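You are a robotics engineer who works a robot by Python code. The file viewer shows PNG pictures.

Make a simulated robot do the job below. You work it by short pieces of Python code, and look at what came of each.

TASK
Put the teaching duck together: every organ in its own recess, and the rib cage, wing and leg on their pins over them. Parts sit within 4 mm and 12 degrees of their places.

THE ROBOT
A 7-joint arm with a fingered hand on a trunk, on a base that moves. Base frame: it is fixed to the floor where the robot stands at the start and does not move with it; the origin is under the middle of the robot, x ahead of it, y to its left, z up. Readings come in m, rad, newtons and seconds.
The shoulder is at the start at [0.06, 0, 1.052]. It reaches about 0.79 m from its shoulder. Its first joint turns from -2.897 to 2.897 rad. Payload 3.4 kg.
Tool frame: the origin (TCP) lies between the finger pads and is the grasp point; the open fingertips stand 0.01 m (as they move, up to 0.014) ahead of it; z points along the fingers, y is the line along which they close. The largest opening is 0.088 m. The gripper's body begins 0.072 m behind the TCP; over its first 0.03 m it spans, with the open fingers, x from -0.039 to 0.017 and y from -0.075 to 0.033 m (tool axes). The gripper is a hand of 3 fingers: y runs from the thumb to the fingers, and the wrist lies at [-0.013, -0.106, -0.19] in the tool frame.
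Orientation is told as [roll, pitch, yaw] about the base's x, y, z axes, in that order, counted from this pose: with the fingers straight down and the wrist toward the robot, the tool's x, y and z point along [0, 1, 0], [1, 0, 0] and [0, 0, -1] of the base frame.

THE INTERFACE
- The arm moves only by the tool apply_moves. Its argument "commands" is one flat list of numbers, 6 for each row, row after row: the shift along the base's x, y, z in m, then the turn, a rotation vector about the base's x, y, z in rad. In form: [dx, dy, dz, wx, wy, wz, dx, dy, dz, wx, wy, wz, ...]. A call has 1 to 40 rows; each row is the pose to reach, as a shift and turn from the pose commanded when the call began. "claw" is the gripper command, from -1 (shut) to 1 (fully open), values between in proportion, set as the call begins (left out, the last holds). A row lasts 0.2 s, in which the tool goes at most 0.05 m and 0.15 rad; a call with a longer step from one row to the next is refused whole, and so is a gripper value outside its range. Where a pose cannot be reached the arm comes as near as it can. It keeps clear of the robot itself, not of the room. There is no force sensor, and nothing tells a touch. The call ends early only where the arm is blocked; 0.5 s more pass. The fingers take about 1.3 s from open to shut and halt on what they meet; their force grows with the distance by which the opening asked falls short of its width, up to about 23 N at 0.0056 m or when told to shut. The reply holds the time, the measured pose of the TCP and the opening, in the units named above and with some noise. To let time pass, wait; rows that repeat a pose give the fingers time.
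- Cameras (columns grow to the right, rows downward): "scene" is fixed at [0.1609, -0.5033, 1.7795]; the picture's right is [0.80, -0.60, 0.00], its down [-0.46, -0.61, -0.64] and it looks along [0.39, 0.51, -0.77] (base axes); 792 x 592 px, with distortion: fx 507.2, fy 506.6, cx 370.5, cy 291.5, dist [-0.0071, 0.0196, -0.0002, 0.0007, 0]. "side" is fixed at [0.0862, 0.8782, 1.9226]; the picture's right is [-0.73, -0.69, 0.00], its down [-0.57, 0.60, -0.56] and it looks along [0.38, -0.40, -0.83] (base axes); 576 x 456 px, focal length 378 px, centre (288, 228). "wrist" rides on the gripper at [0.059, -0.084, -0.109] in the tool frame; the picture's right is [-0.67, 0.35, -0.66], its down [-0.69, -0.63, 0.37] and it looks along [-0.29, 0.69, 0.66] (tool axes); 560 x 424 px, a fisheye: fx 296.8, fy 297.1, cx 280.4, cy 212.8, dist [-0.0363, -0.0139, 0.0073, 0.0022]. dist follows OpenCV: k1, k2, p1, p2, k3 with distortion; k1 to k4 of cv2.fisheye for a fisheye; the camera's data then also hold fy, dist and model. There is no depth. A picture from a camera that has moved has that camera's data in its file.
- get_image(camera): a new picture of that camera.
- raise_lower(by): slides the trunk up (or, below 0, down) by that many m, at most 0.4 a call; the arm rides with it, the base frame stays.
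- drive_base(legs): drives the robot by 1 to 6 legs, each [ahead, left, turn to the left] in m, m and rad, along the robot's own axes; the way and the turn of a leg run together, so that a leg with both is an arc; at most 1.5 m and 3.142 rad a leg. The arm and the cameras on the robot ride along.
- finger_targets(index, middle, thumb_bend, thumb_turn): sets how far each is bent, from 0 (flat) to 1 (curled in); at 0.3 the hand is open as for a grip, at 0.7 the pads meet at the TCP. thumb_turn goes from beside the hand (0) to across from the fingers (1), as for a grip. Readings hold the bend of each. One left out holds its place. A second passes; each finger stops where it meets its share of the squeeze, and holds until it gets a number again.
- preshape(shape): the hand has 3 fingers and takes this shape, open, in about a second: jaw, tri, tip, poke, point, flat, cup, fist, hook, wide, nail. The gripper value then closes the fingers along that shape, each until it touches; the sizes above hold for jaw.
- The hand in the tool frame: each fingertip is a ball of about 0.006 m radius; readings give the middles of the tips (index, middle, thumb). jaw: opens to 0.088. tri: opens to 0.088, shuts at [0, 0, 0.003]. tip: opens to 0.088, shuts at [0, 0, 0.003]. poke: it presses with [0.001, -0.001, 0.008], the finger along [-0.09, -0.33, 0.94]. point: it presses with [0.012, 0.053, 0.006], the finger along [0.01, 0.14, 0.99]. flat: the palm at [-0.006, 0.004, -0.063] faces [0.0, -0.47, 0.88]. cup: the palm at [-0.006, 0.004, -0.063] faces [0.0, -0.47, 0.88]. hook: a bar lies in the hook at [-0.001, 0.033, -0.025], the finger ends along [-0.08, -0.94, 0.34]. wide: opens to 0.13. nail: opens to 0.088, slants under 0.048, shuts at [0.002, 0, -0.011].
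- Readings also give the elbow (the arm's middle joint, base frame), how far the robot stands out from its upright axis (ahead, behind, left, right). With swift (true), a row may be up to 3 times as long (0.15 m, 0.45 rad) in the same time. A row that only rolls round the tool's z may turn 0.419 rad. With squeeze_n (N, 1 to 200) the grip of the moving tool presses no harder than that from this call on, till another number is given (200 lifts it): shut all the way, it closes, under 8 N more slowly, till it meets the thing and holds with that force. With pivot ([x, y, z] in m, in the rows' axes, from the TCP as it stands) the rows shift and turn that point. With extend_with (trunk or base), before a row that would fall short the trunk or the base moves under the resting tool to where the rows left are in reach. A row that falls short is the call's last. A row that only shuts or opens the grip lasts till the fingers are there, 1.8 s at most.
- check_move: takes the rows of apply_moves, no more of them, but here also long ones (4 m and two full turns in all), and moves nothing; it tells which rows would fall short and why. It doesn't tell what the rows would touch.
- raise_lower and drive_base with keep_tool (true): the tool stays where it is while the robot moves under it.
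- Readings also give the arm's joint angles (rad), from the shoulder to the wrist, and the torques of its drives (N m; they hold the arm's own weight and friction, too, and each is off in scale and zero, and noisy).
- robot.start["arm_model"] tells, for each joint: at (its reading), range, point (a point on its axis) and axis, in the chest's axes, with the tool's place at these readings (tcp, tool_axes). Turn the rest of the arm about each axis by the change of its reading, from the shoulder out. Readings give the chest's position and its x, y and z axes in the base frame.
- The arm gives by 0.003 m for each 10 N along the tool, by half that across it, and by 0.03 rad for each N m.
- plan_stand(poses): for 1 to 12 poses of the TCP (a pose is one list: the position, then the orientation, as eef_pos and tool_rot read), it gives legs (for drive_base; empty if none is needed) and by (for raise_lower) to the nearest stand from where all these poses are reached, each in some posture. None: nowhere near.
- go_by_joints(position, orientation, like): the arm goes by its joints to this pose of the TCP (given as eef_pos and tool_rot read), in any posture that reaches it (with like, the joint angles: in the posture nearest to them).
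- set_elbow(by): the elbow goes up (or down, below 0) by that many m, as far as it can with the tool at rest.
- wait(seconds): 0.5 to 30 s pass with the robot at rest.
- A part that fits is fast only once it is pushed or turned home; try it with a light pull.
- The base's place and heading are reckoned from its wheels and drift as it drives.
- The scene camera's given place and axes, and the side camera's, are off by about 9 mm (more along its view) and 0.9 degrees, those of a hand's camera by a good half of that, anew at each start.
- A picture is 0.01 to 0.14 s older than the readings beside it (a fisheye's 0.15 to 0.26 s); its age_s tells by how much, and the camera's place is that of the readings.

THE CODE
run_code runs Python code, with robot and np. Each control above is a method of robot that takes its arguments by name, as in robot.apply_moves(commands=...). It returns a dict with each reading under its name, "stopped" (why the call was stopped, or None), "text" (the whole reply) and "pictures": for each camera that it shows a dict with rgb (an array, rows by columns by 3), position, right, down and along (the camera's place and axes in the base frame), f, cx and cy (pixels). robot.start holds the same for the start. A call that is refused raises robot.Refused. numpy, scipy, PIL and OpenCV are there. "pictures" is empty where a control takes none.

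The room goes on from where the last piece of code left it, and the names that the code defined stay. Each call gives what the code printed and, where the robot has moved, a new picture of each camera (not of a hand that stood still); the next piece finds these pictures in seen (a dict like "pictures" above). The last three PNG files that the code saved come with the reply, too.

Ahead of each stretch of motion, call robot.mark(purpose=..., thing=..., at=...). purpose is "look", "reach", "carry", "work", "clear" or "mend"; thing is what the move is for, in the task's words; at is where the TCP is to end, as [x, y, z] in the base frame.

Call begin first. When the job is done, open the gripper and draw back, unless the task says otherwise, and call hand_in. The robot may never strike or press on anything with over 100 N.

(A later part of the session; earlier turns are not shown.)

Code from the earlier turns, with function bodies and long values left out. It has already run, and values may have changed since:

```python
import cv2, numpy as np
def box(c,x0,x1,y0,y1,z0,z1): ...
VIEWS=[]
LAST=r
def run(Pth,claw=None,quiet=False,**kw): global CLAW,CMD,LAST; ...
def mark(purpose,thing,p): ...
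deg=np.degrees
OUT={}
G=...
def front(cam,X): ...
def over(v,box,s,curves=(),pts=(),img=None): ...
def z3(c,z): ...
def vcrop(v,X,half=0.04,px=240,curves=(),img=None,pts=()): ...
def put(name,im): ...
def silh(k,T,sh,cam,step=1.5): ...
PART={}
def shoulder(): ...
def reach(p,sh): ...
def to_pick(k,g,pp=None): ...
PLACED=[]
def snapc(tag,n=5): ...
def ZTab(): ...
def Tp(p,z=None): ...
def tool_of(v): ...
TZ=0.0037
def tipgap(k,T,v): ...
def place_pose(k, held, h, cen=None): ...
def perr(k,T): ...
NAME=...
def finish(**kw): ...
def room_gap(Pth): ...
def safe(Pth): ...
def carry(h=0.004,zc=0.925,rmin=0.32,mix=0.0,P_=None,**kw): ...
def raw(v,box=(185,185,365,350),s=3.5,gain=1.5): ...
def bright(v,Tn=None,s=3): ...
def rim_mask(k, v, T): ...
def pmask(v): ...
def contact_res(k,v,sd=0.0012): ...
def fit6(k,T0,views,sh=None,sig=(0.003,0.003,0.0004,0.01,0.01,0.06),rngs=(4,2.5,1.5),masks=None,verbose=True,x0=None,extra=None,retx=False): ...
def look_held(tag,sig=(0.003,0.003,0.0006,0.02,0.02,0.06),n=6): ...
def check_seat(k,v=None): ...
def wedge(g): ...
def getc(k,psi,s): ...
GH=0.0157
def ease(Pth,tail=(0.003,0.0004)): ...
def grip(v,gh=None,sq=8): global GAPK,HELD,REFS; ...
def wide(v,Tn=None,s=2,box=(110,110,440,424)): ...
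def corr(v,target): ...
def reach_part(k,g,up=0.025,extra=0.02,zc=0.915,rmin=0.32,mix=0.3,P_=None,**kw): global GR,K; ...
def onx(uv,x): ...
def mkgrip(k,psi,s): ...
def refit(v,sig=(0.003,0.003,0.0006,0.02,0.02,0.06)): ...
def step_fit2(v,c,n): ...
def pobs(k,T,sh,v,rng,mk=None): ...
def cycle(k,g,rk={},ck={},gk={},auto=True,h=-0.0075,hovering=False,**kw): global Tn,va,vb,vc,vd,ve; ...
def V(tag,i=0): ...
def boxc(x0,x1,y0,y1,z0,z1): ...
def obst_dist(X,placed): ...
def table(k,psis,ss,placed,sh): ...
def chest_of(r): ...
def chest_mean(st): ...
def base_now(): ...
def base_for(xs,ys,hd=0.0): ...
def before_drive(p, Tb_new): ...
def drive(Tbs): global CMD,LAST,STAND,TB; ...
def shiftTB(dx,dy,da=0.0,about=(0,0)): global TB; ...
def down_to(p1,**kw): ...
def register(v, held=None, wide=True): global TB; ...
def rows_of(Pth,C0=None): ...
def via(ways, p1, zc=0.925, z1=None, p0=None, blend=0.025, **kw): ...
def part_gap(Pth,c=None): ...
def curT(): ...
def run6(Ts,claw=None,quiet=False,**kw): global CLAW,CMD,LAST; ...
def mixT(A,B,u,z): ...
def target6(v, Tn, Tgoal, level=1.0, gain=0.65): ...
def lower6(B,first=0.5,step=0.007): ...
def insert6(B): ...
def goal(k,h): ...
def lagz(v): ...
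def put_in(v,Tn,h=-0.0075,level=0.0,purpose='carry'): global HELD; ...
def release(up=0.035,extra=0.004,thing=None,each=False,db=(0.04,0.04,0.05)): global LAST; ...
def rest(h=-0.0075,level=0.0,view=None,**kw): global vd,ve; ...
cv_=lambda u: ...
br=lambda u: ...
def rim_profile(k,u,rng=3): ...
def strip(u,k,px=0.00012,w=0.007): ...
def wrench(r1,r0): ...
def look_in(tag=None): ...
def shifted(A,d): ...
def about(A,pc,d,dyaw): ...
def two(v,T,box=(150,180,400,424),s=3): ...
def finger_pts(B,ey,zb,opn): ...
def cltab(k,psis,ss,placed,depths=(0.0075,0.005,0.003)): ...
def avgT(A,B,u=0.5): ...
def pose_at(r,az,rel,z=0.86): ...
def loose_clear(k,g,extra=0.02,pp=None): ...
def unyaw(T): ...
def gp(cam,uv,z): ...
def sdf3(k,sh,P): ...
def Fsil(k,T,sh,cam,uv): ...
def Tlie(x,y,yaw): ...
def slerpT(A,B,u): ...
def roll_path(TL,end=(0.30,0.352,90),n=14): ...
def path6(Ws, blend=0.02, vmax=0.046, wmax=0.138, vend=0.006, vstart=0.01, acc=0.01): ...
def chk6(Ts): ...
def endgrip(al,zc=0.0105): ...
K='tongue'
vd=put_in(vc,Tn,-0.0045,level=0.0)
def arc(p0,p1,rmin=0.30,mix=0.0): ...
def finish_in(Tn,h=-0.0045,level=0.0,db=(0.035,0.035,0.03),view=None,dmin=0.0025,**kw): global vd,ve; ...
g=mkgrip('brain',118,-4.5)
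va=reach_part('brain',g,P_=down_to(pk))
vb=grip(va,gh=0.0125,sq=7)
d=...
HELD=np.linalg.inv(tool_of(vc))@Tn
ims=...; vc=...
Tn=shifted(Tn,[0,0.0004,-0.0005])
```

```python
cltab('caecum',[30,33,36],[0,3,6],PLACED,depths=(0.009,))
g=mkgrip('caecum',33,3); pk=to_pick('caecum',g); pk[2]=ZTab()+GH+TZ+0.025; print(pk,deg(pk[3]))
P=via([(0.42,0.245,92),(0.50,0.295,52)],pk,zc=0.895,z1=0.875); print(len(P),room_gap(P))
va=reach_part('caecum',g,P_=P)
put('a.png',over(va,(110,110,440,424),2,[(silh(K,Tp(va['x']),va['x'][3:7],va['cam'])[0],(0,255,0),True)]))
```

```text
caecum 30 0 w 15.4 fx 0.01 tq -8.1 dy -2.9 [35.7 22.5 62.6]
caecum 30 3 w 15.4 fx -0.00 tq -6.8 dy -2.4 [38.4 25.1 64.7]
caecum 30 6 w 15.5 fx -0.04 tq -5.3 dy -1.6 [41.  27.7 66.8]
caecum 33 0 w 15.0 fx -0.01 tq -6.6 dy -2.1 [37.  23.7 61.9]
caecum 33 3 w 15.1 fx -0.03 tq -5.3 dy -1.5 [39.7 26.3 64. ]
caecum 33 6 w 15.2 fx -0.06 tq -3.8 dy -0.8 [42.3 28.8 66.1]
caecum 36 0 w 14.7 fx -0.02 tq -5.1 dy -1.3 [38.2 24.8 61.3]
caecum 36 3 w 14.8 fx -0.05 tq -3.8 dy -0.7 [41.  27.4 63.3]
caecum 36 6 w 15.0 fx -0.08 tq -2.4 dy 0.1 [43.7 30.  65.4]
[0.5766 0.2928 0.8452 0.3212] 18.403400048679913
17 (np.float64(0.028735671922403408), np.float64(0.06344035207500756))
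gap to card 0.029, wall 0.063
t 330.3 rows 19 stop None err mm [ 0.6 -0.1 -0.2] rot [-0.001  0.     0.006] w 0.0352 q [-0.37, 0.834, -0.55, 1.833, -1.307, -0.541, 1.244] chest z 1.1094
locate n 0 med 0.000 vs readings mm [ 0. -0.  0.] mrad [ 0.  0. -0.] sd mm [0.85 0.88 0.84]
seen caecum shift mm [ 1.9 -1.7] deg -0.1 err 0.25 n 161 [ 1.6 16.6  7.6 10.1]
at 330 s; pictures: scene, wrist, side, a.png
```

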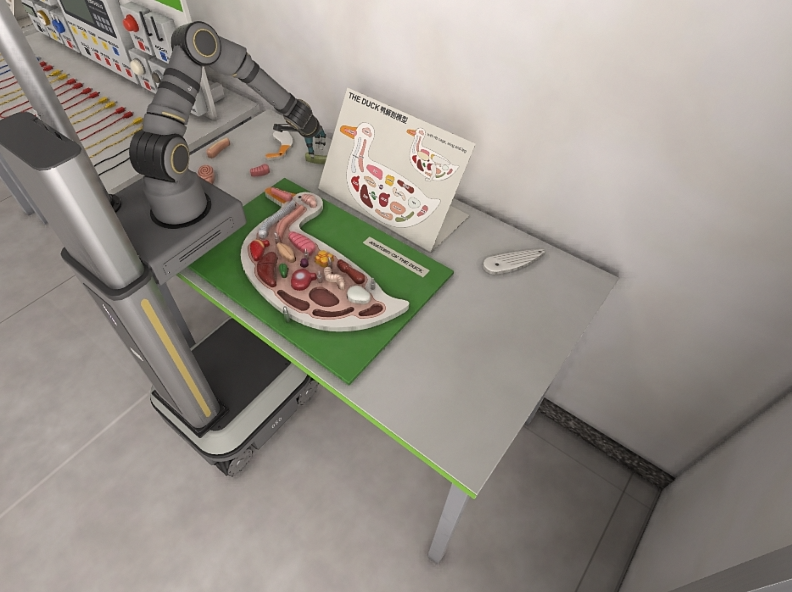

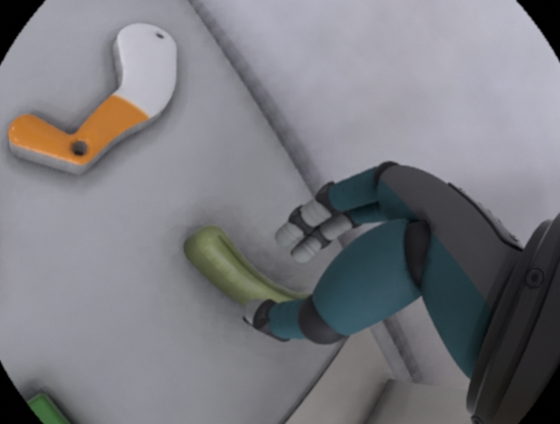

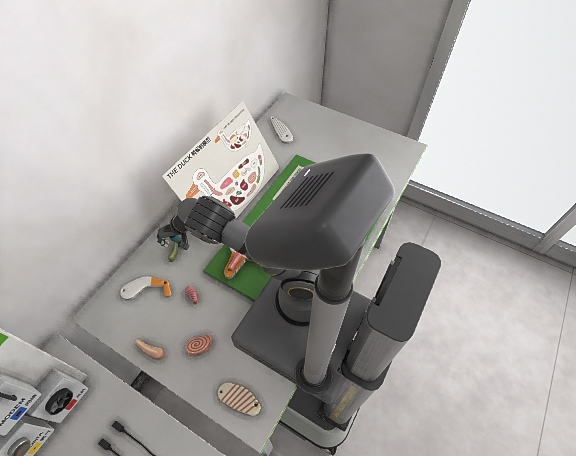

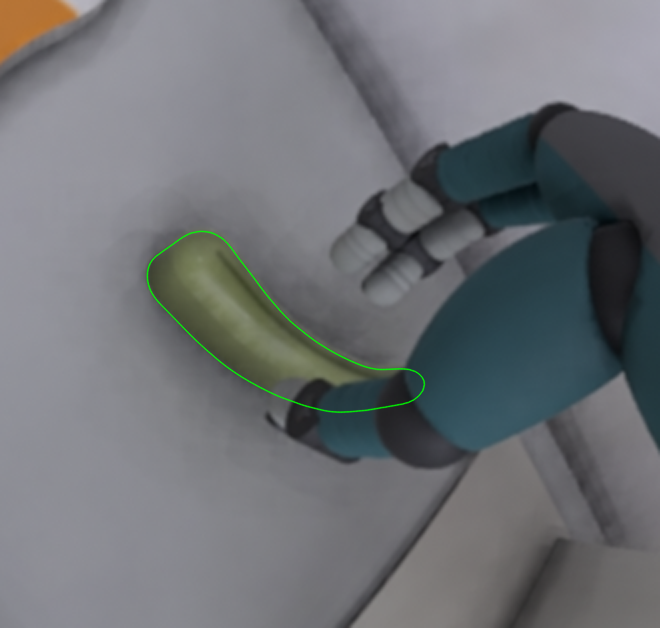

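```python
g=mkgrip('caecum',37,3); GR=g
vb=grip(va,gh=0.0112,sq=6.5); ims=[wide(vb,s=1.5)]
try:
    assert vb['e']<0.45 and LAST['width']>g['w']-0.009
    pl=place_pose(K,HELD,0.005); P=via([(0.465,0.275,25),(0.385,0.135,30),(0.28,-0.04,34)],pl,zc=0.885,z1=0.915); print(room_gap(P),part_gap(P),P[:,:3].round(3).tolist()); assert min(part_gap(P))>0.015
    vc,Tn=carry(h=0.005,P_=P); ims+=[wide(vc,s=1.5),raw(vc,(110,110,440,424),1.5,1.3)]
finally: put('a.png',np.hstack(ims))
```

```text
t 333.0 rows 1 stop None err mm [-0.4  0.8 -1.4] rot [ 0.003 -0.003 -0.002] w 0.0132 q [-0.323, 0.937, -0.517, 1.775, -1.227, -0.593, 1.124] chest z 1.1094
[[0.005, 0.0103, 0.0032], [-0.0094, 0.0101, 0.0028], [0.0004, -0.0141, 0.0025]]
locate n 0 med 0.000 vs readings mm [0. 0. 0.] mrad [ 0.  0. -0.] sd mm [0.85 0.88 0.84]
fit6 caecum d mm [-1.86  0.28  0.1 ] deg [0.01 0.12 0.43] err 0.40 n 152 sd [0.18 0.09 0.19 0.22 0.21 0.27]
tips gap, height [-0.4 -1.2 -1.9] [10.2 10.6 10.7] share 0.72
(np.float64(0.023462612278187397), np.float64(0.0622381313489089)) (0.035, 0.083) [[0.579, 0.291, 0.829], [0.579, 0.291, 0.853], [0.568, 0.291, 0.882], [0.527, 0.29, 0.885], [0.484, 0.282, 0.887], [0.447, 0.259, 0.888], [0.421, 0.223, 0.891], [0.403, 0.183, 0.893], [0.388, 0.142, 0.896], [0.371, 0.101, 0.898], [0.351, 0.061, 0.901], [0.329, 0.024, 0.904], [0.303, -0.012, 0.907], [0.274, -0.046, 0.91], [0.243, -0.077, 0.912], [0.209, -0.105, 0.913], [0.174, -0.132, 0.914], [0.143, -0.156, 0.912], [0.134, -0.162, 0.885], [0.134, -0.162, 0.863], [0.134, -0.162, 0.851]]
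gap to card 0.023, wall 0.062
t 338.5 rows 23 stop None err mm [ 0.7  0.3 -0.5] rot [ 0.002 -0.003  0.002] w 0.0124 q [1.19, 1.304, -0.853, 1.073, -1.915, -1.709, 0.442] chest z 1.1086
[[0.005, 0.0103, 0.0032], [-0.0094, 0.0101, 0.0028], [0.0004, -0.0141, 0.0025]]
fit6 caecum d mm [ 0.41 -0.13  1.03] deg [-0.91  2.6  -0.75] err 0.41 n 154 sd [0.33 0.17 0.46 0.72 0.58 0.55]
locate n 357 med 0.071 vs readings mm [ 1.9 -0.6 -0.5] mrad [-0.1 -1.2  4.8] sd mm [0.1  0.13 0.15]
in hand moved mm [-0.1 -0.5 -1.1] deg [2.6 0.8 0.7] err 0.41 share 0.73 tips [-0.5 -1.  -1.9] [ 9.4 10.   8.9]
part off mm [ 2.22 -1.27  4.67] deg [-1.04  2.63 -0.28] worst 2.5
 region: part off mm [ 1.54 -1.31  5.21] deg [-1.89  4.54  1.37]
at 338 s; pictures: scene, wrist, side, a.png
```

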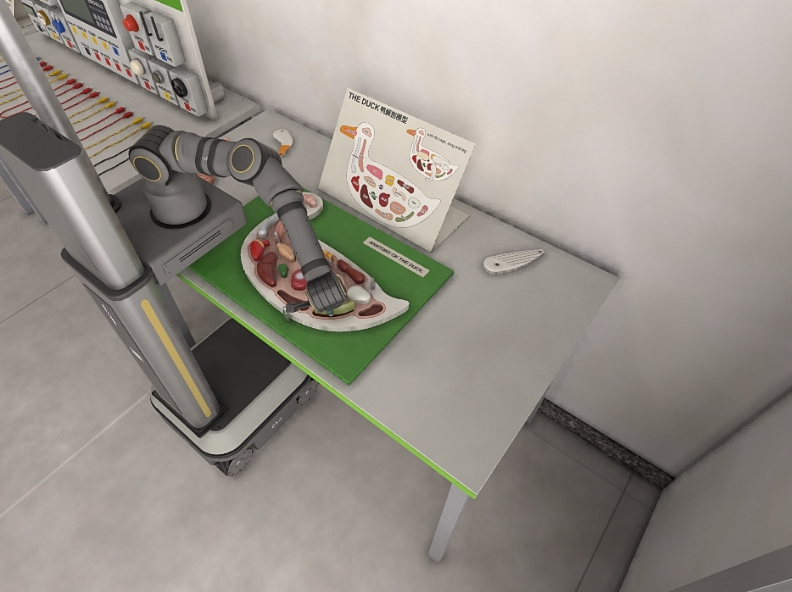

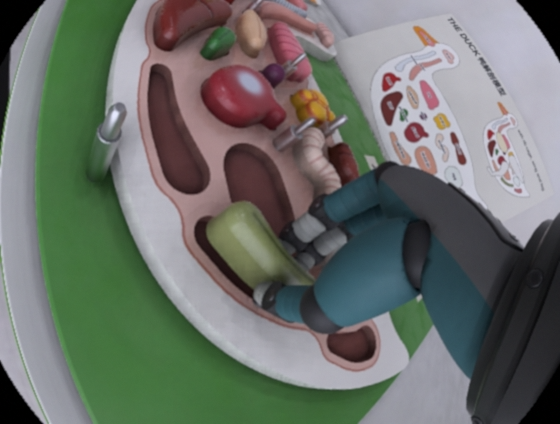

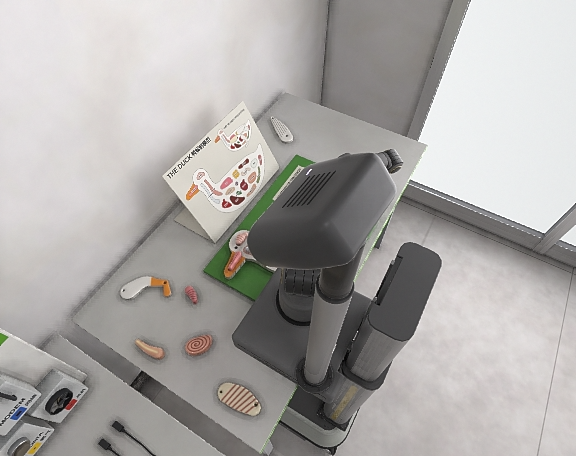

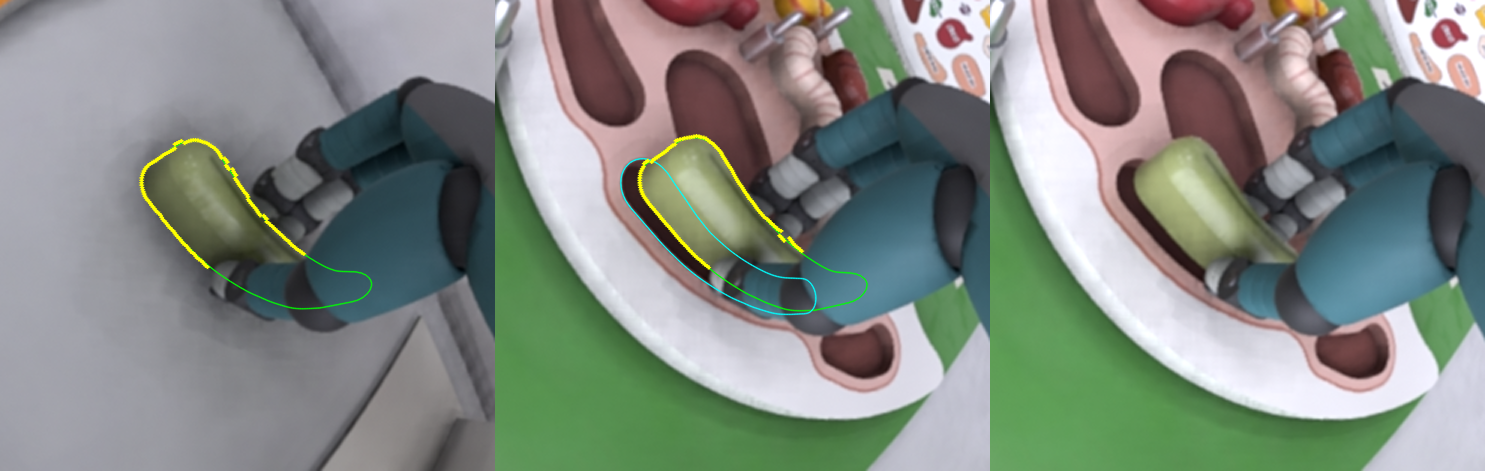

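```python
cand=[u for u in VIEWS if 'caecum' not in u['placed'] and u is not vb and u is not vc and 'hm' in u and front(u['cam'],np.array([[*PART['caecum']['p'][:2],0.81]]))[0] and np.linalg.norm(u['cam'].C[:2]-PART['caecum']['p'][:2])<0.36]
print([u['tag'] for u in cand])
ims=[]
for u in cand[-6:]:
    ims.append(vcrop(u,[*PART['caecum']['p'][:2],0.812],0.065,300,[(silh('caecum',Tp(PART['caecum']['p']),PART['caecum']['sh'],u['cam'])[0],(0,255,0),True)],img=np.clip(u['img']*1.3,0,255).astype(np.uint8)))
put('b.png',np.hstack(ims))
box=(190,185,330,325)
put('a.png',np.hstack([over(u,box,5,[(silh(K,u['Tn'],PART[K]['sh'],u['cam'])[0],(255,0,0),True),(silh(K,tool_of(u)@HELD,PART[K]['sh'],u['cam'])[0],(0,0,255),True)],img=np.clip(u['img']*1.4,0,255).astype(np.uint8)) for u in(vb,vc)]))
```

```text
Traceback (most recent call last):
  File "code148", line 1, in <module>
    cand=[u for u in VIEWS if 'caecum' not in u['placed'] and u is not vb and u is not vc and 'hm' in u and front(u['cam'],np.array([[*PART['caecum']['p'][:2],0.81]]))[0] and np.linalg.norm(u['cam'].C[:2]-PART['caecum']['p'][:2])<0.36]
                                              ~^^^^^^^^^^
KeyError: 'placed'
at 338 s; pictures: none, as the robot has not moved
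```

```python
cand=[u for u in VIEWS if u is not vb and u is not vc and 'hm' in u and front(u['cam'],np.array([[*PART['caecum']['p'][:2],0.81]]))[0] and np.linalg.norm(u['cam'].C[:2]-PART['caecum']['p'][:2])<0.36]
print([u['tag'] for u in cand])
ims=[]
for u in cand[-6:]:
    ims.append(vcrop(u,[*PART['caecum']['p'][:2],0.812],0.065,300,[(silh('caecum',Tp(PART['caecum']['p']),PART['caecum']['sh'],u['cam'])[0],(0,255,0),True)],img=np.clip(u['img']*1.3,0,255).astype(np.uint8)))
put('b.png',np.hstack(ims))
box=(190,185,330,325)
put('a.png',np.hstack([over(u,box,5,[(silh(K,u['Tn'],PART[K]['sh'],u['cam'])[0],(255,0,0),True),(silh(K,tool_of(u)@HELD,PART[K]['sh'],u['cam'])[0],(0,0,255),True)],img=np.clip(u['img']*1.4,0,255).astype(np.uint8)) for u in(vb,vc)]))
```

```text
['over tongue', 'tongue lying', 'hover tongue lying', 'at tongue lying', 'hover tongue', 'grip tongue', 'lifted tongue', 'over tongue', 'in tongue', 'seat tongue', 'over brain high', 'over brain high', 'over brain', 'in brain', 'seat brain', 'hover caecum']
at 338 s; pictures: b.png, a.png
```

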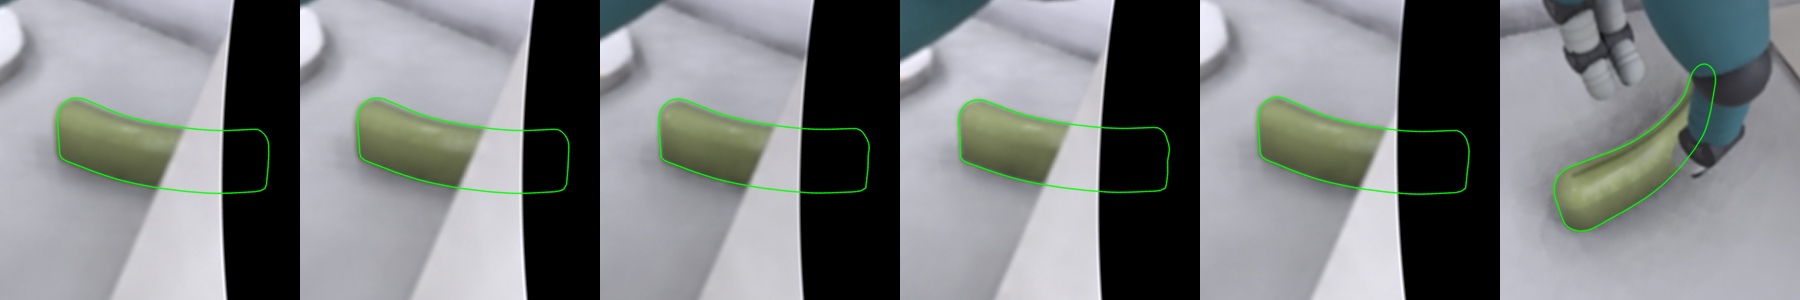

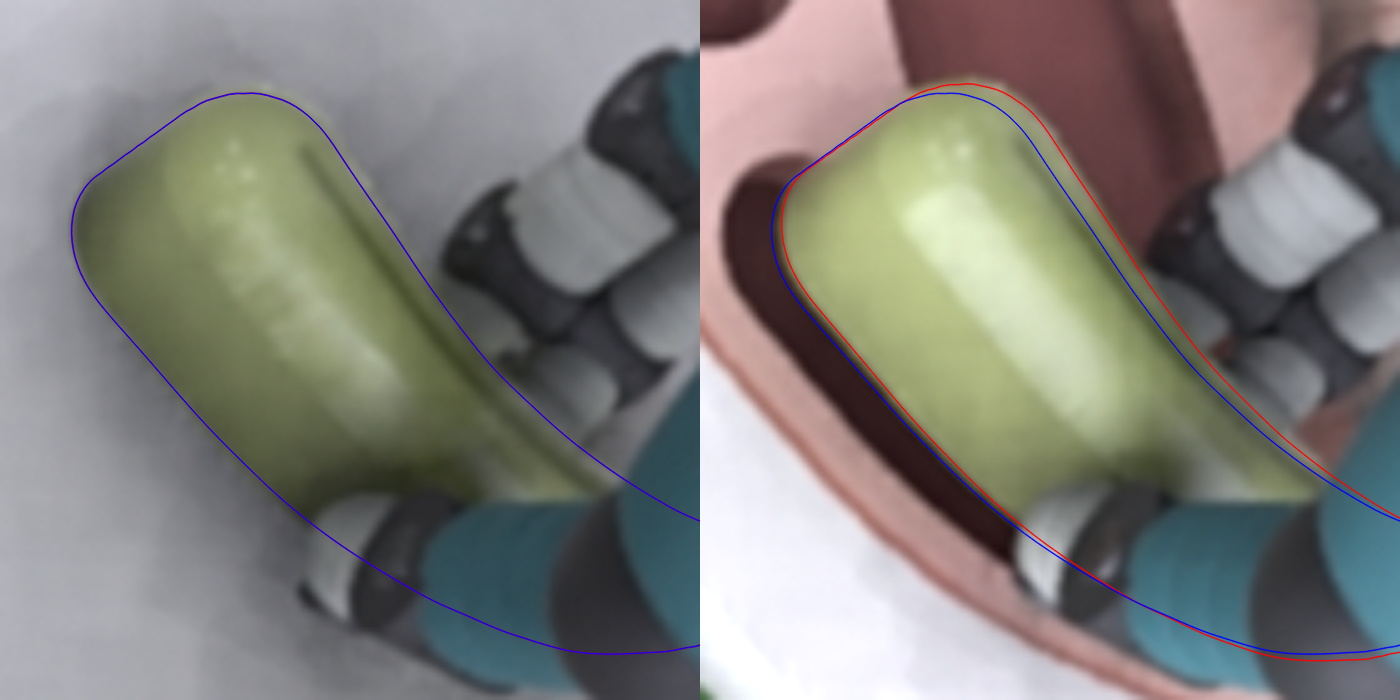

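```python
sh0=PART[K]['sh'].copy(); print(sh0)
for dh in (0,0.0005,0.001):
    sh=sh0+[0,dh,0,0]; mk=pmask(vc)|rim_mask(K,vc,vc['Tn'])
    T,e,Ob=fit6(K,tool_of(vc)@HELD,[vc],sh=sh,sig=(0.003,0.003,0.0001,0.015,0.015,0.05),rngs=(2,1.5,1.25),masks=[mk],extra=contact_res(K,vc),verbose=False); print(dh,*perr(K,T),round(e,2),tipgap(K,T,vc))
```

```text
[0.0016 0.0166 0.0076 0.0101]
0 part off mm [ 3.58 -1.07  3.62] deg [-0.47 -1.44 -1.09] 0.38 (array([-1.3, -1.5, -1.3]), array([10.2, 10.3, 11.1]))
0.0005 part off mm [ 3.59 -1.1   3.61] deg [-0.09 -1.76 -1.08] 0.38 (array([-1.2, -1.4, -1.3]), array([10.2, 10.3, 11.2]))
0.001 part off mm [ 3.41 -1.07  3.61] deg [ 0.54 -1.79 -1.17] 0.46 (array([-1. , -1.2, -1.5]), array([10. , 10.3, 11.3]))
at 338 s; pictures: none, as the robot has not moved
```

```python
T,e,Ob=fit6(K,tool_of(vc)@HELD,[vc],sig=(0.003,0.003,0.0001,0.015,0.015,0.05),rngs=(2,1.5,1.25),masks=[mk],extra=contact_res(K,vc),verbose=False)
Tn=avgT(vc['Tn'],T,0.5); print(*perr(K,Tn))
finish_in(Tn,h=-0.0038,level=0.0,db=(0.035,0.035,0.035),dmin=0.002)
```

```text
part off mm [ 2.9  -1.17  4.14] deg [-0.75  0.59 -0.68]
t 339.4 rows 4 stop None err mm [-0.1 -0.3 -0.4] rot [ 0.004 -0.005  0.   ] w 0.0124 chest z 1.1086
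locate n 319 med 0.079 vs readings mm [ 2.5 -0.8  0.8] mrad [-1.  -1.2  4.5] sd mm [0.1  0.15 0.17]
if rigid: part off mm [ 0.98  0.26 -1.85] deg [-0.7   0.53 -0.16]
seen: part off mm [ 1.22  0.42 -1.83] deg [ 0.64  0.37 -0.86] err 0.34
share on the rigid outline 0.72
[-0.4  0.1  0.4] [[0.005, 0.0103, 0.0032], [-0.0094, 0.0101, 0.0028], [0.0004, -0.0141, 0.0025]]
NOT released
at 339 s; pictures: scene, wrist, side, a.png
```

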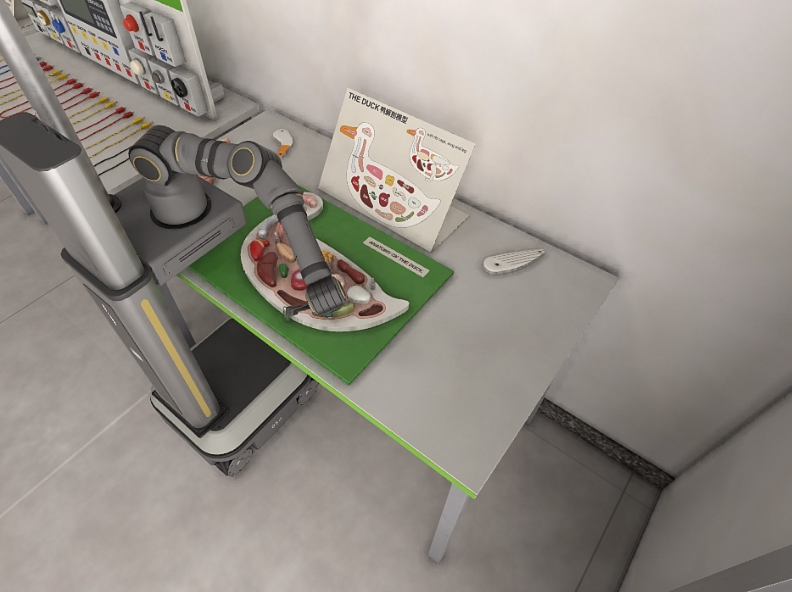

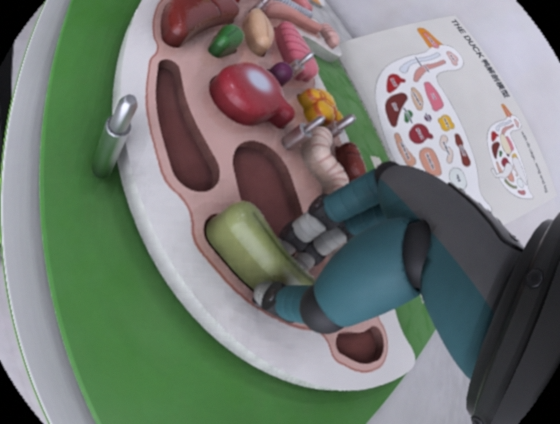

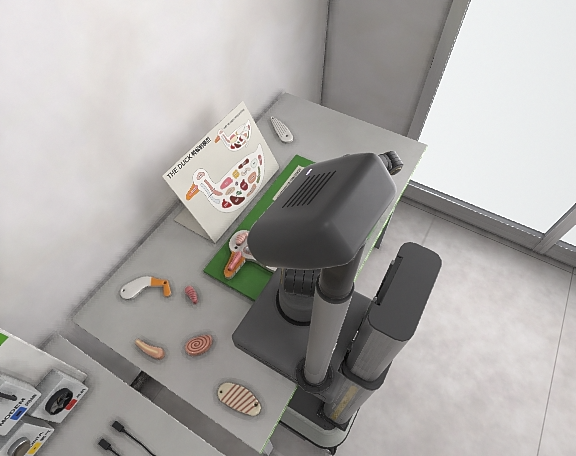

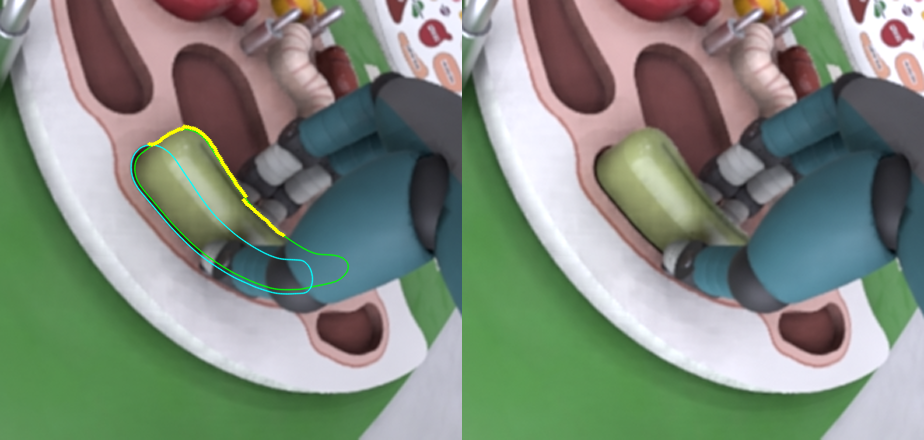

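```python
A=curT(); r0=LAST; u0=vd; mark('carry',NAME[K],shifted(A,[-0.0006,0,-0.0022])[:3,3]); run6([shifted(A,[-0.0006,-0.0001,-0.0017]),shifted(A,[-0.0006,-0.0001,-0.0022]),shifted(A,[-0.0006,-0.0001,-0.0022])]); print(wrench(LAST,r0)[0],LAST['fingertips'])
vd=look_in()
box=(190,185,330,325)
put('a.png',np.hstack([over(u,box,4,[(silh(K,tool_of(u)@HELD,PART[K]['sh'],u['cam'])[0],(0,0,255),True)],img=np.clip(u['img']*1.4,0,255).astype(np.uint8)) for u in(vc,u0,vd)]))
```

```text
t 340.1 rows 3 stop None err mm [-0.2 -0.3  0.7] rot [ 0.004 -0.005  0.   ] w 0.0124 chest z 1.1087
[1.  0.1 4.3] [[0.005, 0.0103, 0.0032], [-0.0094, 0.0101, 0.0028], [0.0004, -0.0141, 0.0025]]
locate n 321 med 0.069 vs readings mm [ 2.6 -0.8  0.1] mrad [-0.8 -1.9  4.5] sd mm [0.1  0.14 0.16]
if rigid: part off mm [ 0.82 -0.06 -3.83] deg [-0.72  0.47 -0.16]
seen: part off mm [ 1.08  0.24 -3.78] deg [ 0.78  0.24 -0.84] err 0.28
at 340 s; pictures: scene, wrist, side, a.png
```

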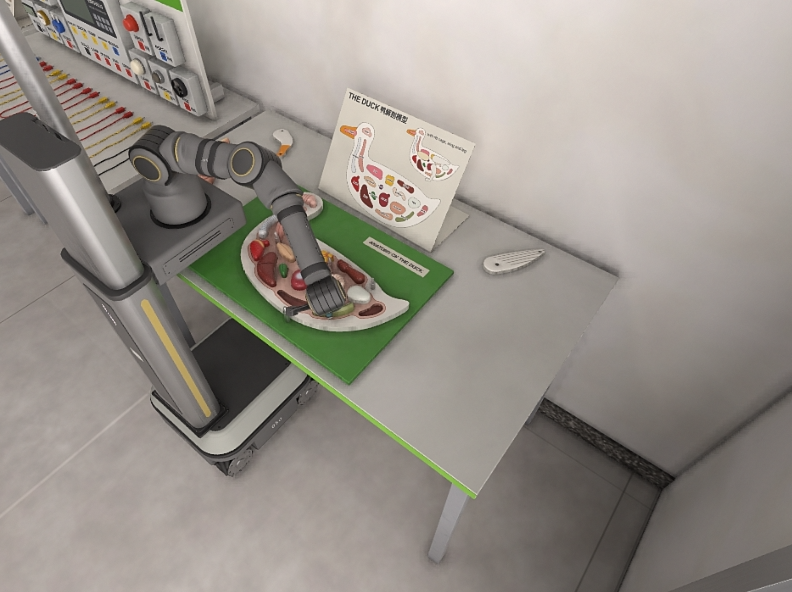

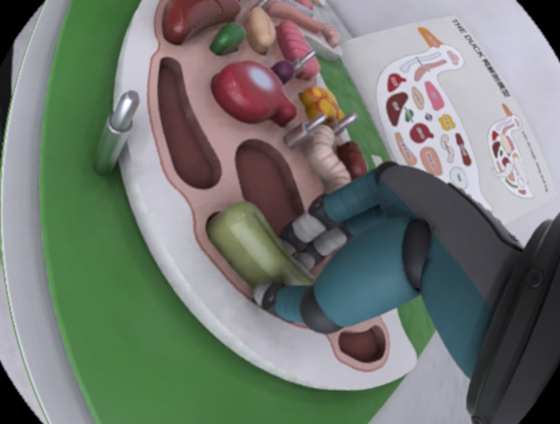

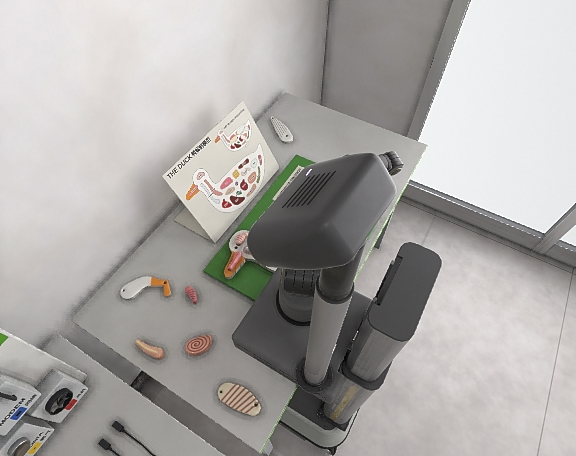

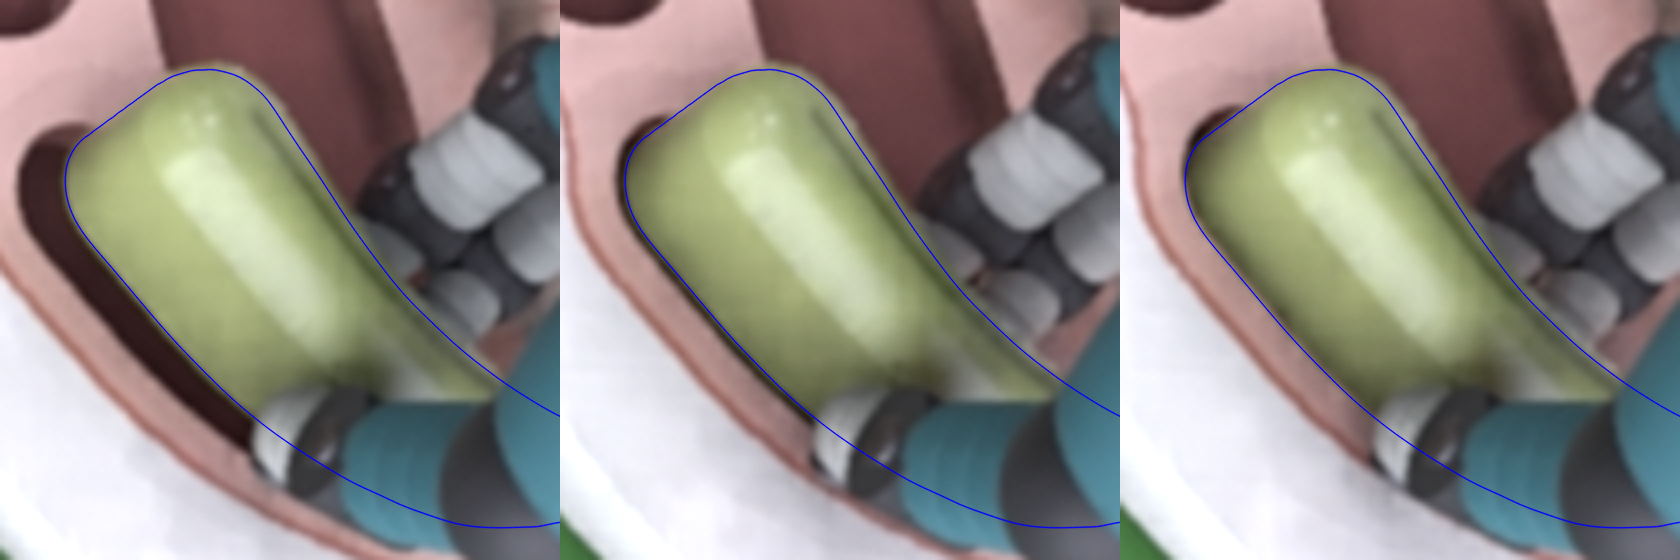

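```python
ve,im=finish(each=True,db=(0.04,0.04,0.04),up=0.04); put('a.png',im)
cltab('gut',[-5,0,5],[-2,1,4],PLACED,depths=(0.0075,0.004))
```

```text
opened [ 0.0016  0.0052 -0.009 ]
t 342.4 rows 5 stop None err mm [-0.3 -0.6 -1.9] rot [ 0.002 -0.003  0.   ] w 0.0181 chest z 1.1086
SEAT caecum part off mm [ 0.34 -0.35 -7.24] deg [-2.07 -1.08  1.51] err 0.36
gut -5 -2 w 46.4 fx -0.03 tq -4.5 dy -0.4 [8.5 2.4 5.5] [9.9 4.4 7.2]
gut -5 1 w 46.3 fx 0.03 tq -3.6 dy -0.7 [10.1  2.6  8.2] [11.5  4.5  9.6]
gut -5 4 w 46.2 fx 0.05 tq -4.1 dy -0.8 [11.1  3.2 10.9] [12.5  5.1 12.2]
gut 0 -2 w 46.1 fx -0.09 tq -1.9 dy 0.6 [10.1  2.6  3.1] [11.5  4.5  4.9]
gut 0 1 w 46.2 fx 0.00 tq -0.1 dy 0.4 [11.1  3.3  5.5] [12.5  5.2  7.1]
gut 0 4 w 46.1 fx 0.05 tq 1.1 dy 0.2 [9.5 4.5 8.1] [11.   6.2  9.6]
gut 5 -2 w 46.0 fx -0.13 tq 1.2 dy 1.7 [11.1  3.4  0.9] [12.4  5.3  2.9]
gut 5 1 w 46.3 fx -0.06 tq 2.8 dy 1.5 [9.5 4.6 3. ] [11.   6.4  4.9]
gut 5 4 w 46.4 fx 0.02 tq 5.0 dy 1.4 [8.1 6.1 5.5] [9.6 7.7 7.1]
at 342 s; pictures: scene, wrist, side, a.png
```

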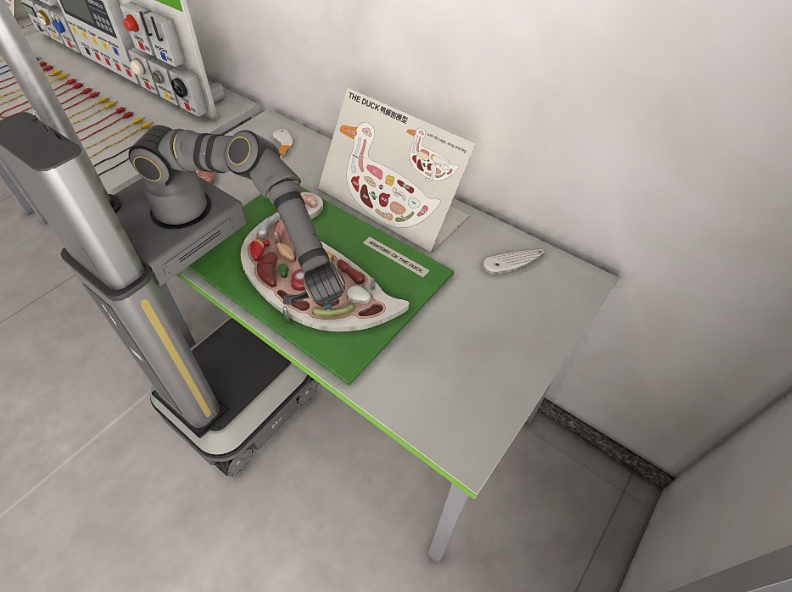

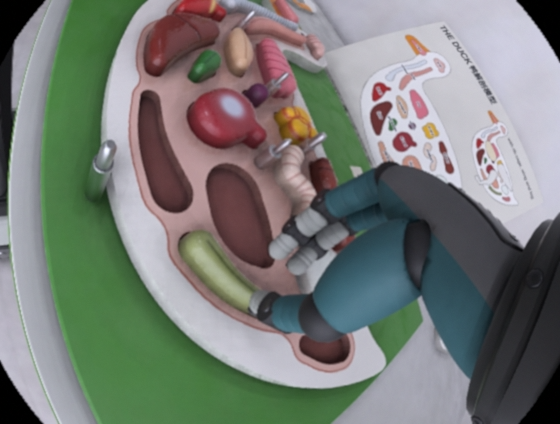

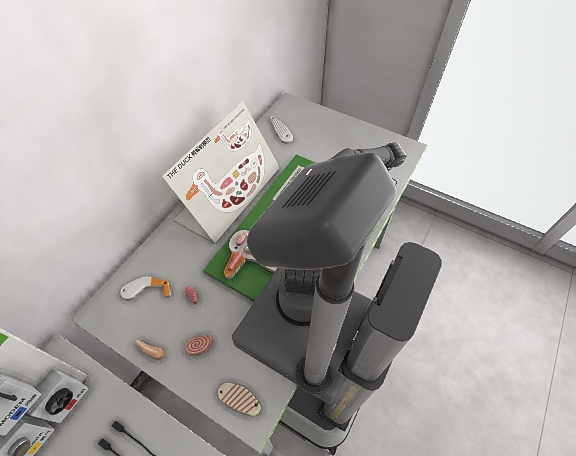

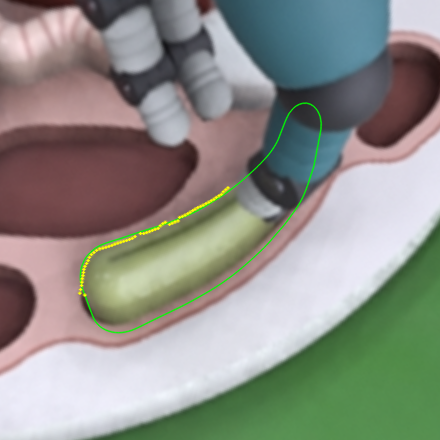

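```python
shiftTB(-0.0004,0,-0.004,about=(0.395,0.157))
g=mkgrip('gut',0,2); pk=to_pick('gut',g); pk[2]=ZTab()+GH+TZ+0.025; print(pk,deg(pk[3]),loose_clear('gut',g))
P=via([(0.29,-0.03,26),(0.42,0.17,10),(0.44,0.36,-14)],pk,zc=0.915,z1=0.89); print(len(P),room_gap(P),min(reach(p,shoulder())[0] for p in P))
va=reach_part('gut',g,P_=P)
put('a.png',over(va,(110,110,440,424),2,[(silh(K,Tp(va['x']),va['x'][3:7],va['cam'])[0],(0,255,0),True)]))
```

```text
[ 0.3053  0.5119  0.8452 -0.6828] -39.12246424590925 {'duodenum': 97.5}
23 (np.float64(0.047495721357444204), np.float64(0.19051120900952148)) 0.25709124766748553
t 348.6 rows 25 stop None err mm [-1.2 -0.2 -1.7] rot [-0.002  0.001  0.002] w 0.0684 q [-1.836, 0.723, -0.721, 2.211, -0.284, 0.583, 2.14] chest z 1.1088
locate n 4 med 0.359 vs readings mm [ 0.   0.2 -0.3] mrad [ 0.7 -0.2 -0.1] sd mm [0.88 0.84 0.76]
seen gut shift mm [0.3 0.8] deg 0.7 err 0.37 n 164 [ 1.5 14.9  7.2  9.9]
at 349 s; pictures: scene, wrist, side, a.png
```

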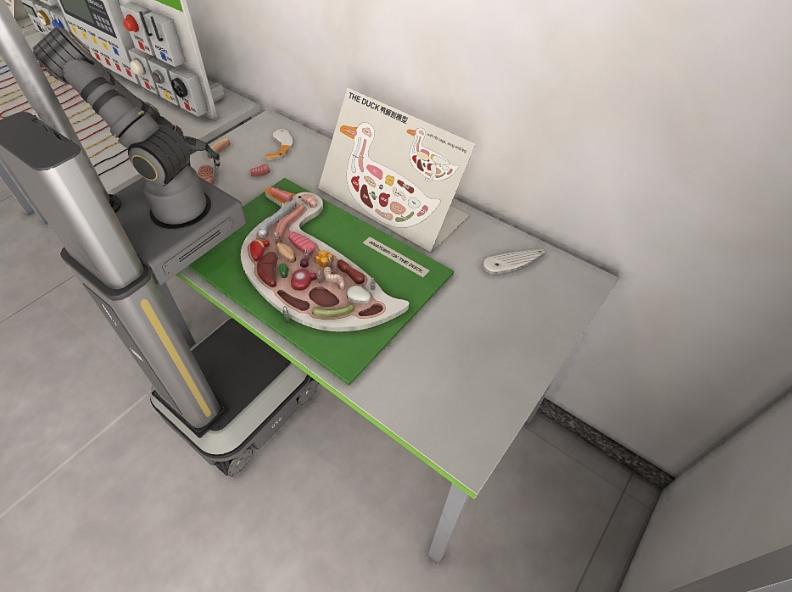

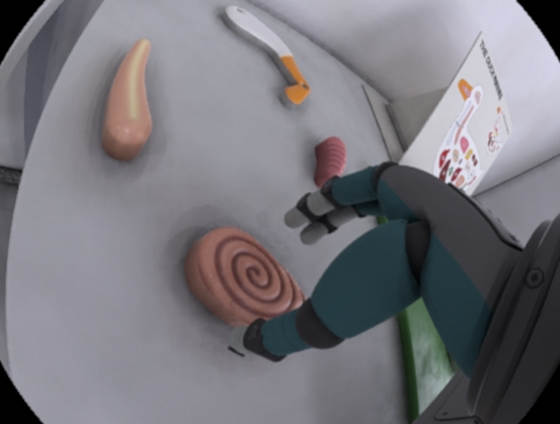

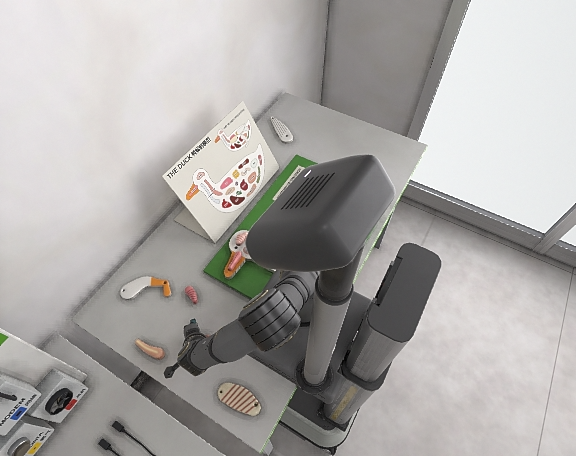

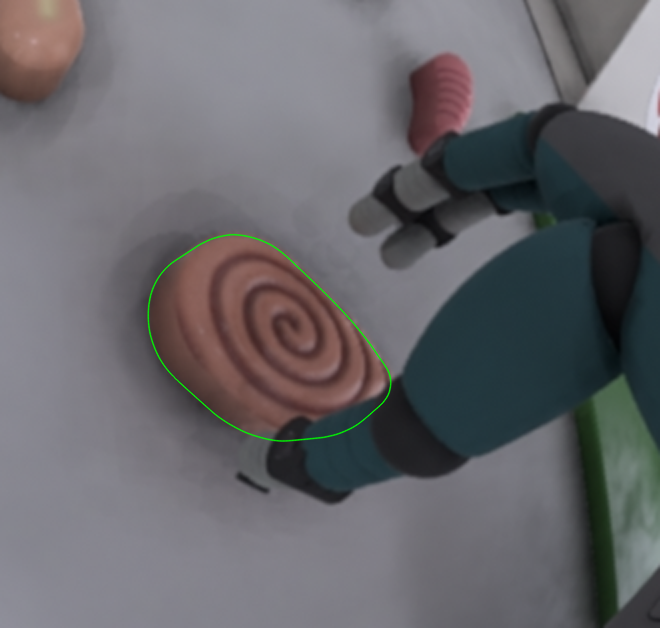

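```python
vb=grip(va,gh=0.0128,sq=10); ims=[wide(vb,s=1.5)]
try:
    assert vb['e']<0.5 and LAST['width']>g['w']-0.009
    pl=place_pose(K,HELD,0.005); P=via([(0.435,0.37,-20),(0.425,0.18,-5),(0.31,0.0,0)],pl,zc=0.885,z1=0.915); print(room_gap(P),part_gap(P),min(reach(p,shoulder())[0] for p in P)); assert min(part_gap(P))>0.015
    vc,Tn=carry(h=0.005,P_=P); ims+=[wide(vc,s=1.5),raw(vc,(110,110,440,424),1.5,1.3)]
finally: put('a.png',np.hstack(ims))
```

```text
t 351.5 rows 1 stop None err mm [-2.  -0.9 -0.5] rot [-0.004  0.001 -0.001] w 0.04 q [-1.794, 0.829, -0.67, 2.18, -0.257, 0.513, 2.155] chest z 1.1088
[[0.0056, 0.0233, 0.0042], [-0.0101, 0.0213, 0.0032], [0.0013, -0.0305, 0.0025]]
locate n 7 med 0.124 vs readings mm [ 0.   0.2 -0.5] mrad [ 0.9 -0.3 -0.1] sd mm [0.88 0.84 0.73]
fit6 gut d mm [-2.7   3.1   0.17] deg [-0.02 -0.05  0.42] err 0.27 n 153 sd [0.14 0.14 0.18 0.23 0.22 0.5 ]
tips gap, height [-1.2 -2.8 -3.4] [10.3 11.4 12.1] share 0.83
(np.float64(0.047830014203190635), np.float64(0.19263644562745616)) (0.061, 0.231) 0.25388190817325784
t 357.6 rows 25 stop None err mm [ 0.4 -1.9 -0.8] rot [-0.003  0.003 -0.002] w 0.0373 q [0.801, 1.204, -1.084, 1.768, -1.456, -1.546, 0.642] chest z 1.1085
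[[0.0055, 0.0214, 0.0042], [-0.0087, 0.0226, 0.0035], [0.0011, -0.0312, 0.0033]]
fit6 gut d mm [0.14 0.15 0.42] deg [ 1.13  0.32 -3.45] err 0.27 n 159 sd [0.21 0.09 0.3  0.65 0.93 0.77]
locate n 315 med 0.084 vs readings mm [0.6 0.7 0.2] mrad [ 0.7 -1.5 -0.3] sd mm [0.06 0.09 0.09]
in hand moved mm [ 0.5  0.1 -0.4] deg [0.3 1.1 3.4] err 0.27 share 0.88 tips [-3.6 -1.4 -2.6] [ 9.9 11.  10.7]
part off mm [0.85 0.09 3.76] deg [ 1.25  0.49 -3.58] worst 1.7
 region: part off mm [0.42 0.73 4.03] deg [ 1.18 -0.18 -2.93]
at 358 s; pictures: scene, wrist, side, a.png
```

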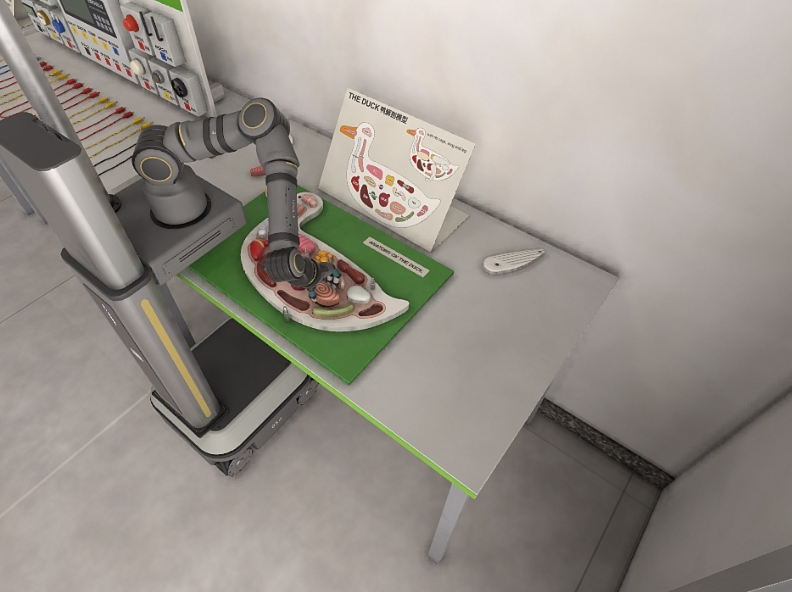

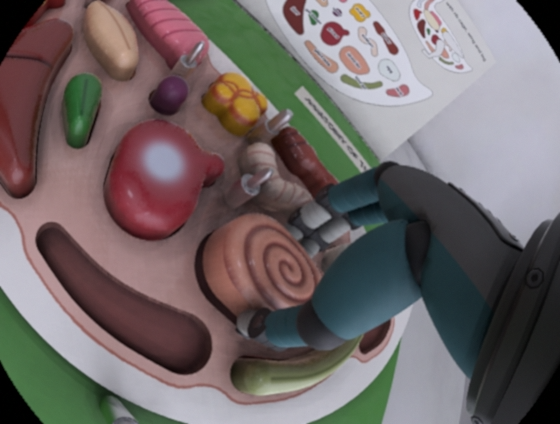

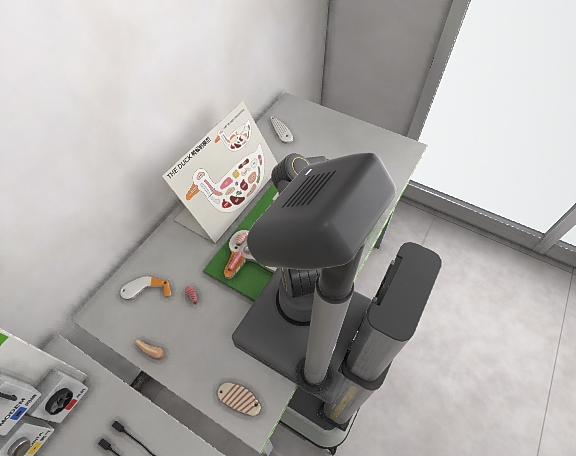

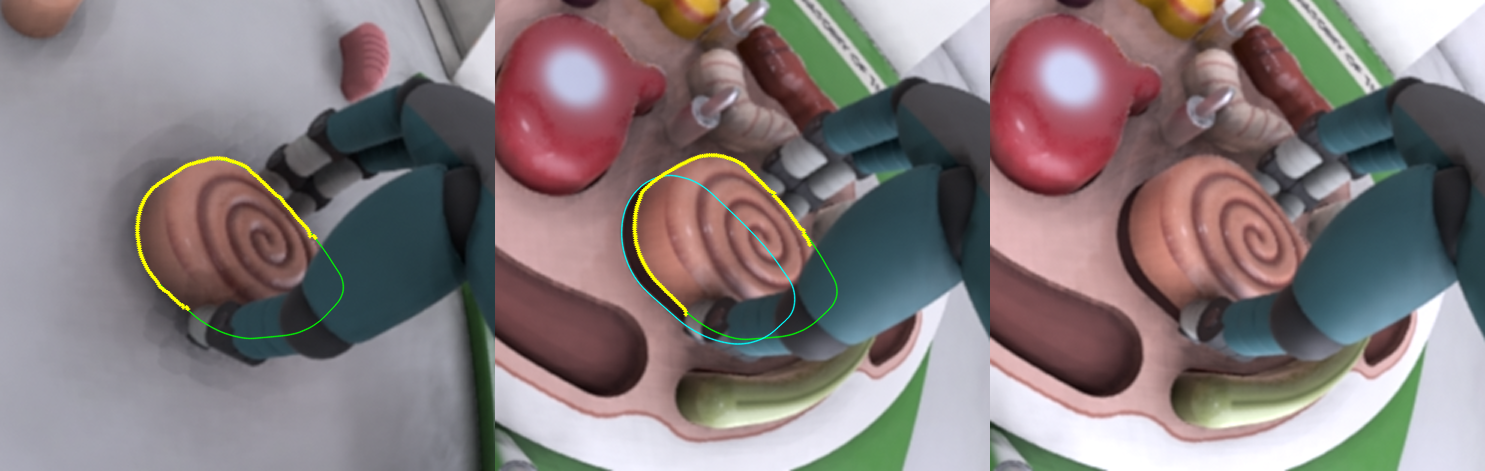

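```python
finish_in(avgT(vc['Tn'],vc['Treg'],0.35),h=-0.004,level=0.4,db=(0.035,0.025,0.03))
```

```text
t 358.6 rows 4 stop None err mm [-0.5  0.9 -0.4] rot [ 0.003 -0.001 -0.001] w 0.038 chest z 1.1085
locate n 291 med 0.076 vs readings mm [ 1.  -0.2  0.5] mrad [-1.2 -1.2  0.8] sd mm [0.06 0.09 0.09]
if rigid: part off mm [ 0.41  0.57 -1.16] deg [ 0.86 -0.06  0.14]
seen: part off mm [ 0.51  0.36 -1.75] deg [-0.02  0.18  0.43] err 0.46
share on the rigid outline 0.85
[-1.9  1.3  3.2] [[0.005, 0.0219, 0.0031], [-0.009, 0.0208, 0.004], [0.0008, -0.0319, 0.0029]]
NOT released
at 359 s; pictures: scene, wrist, side, a.png
```

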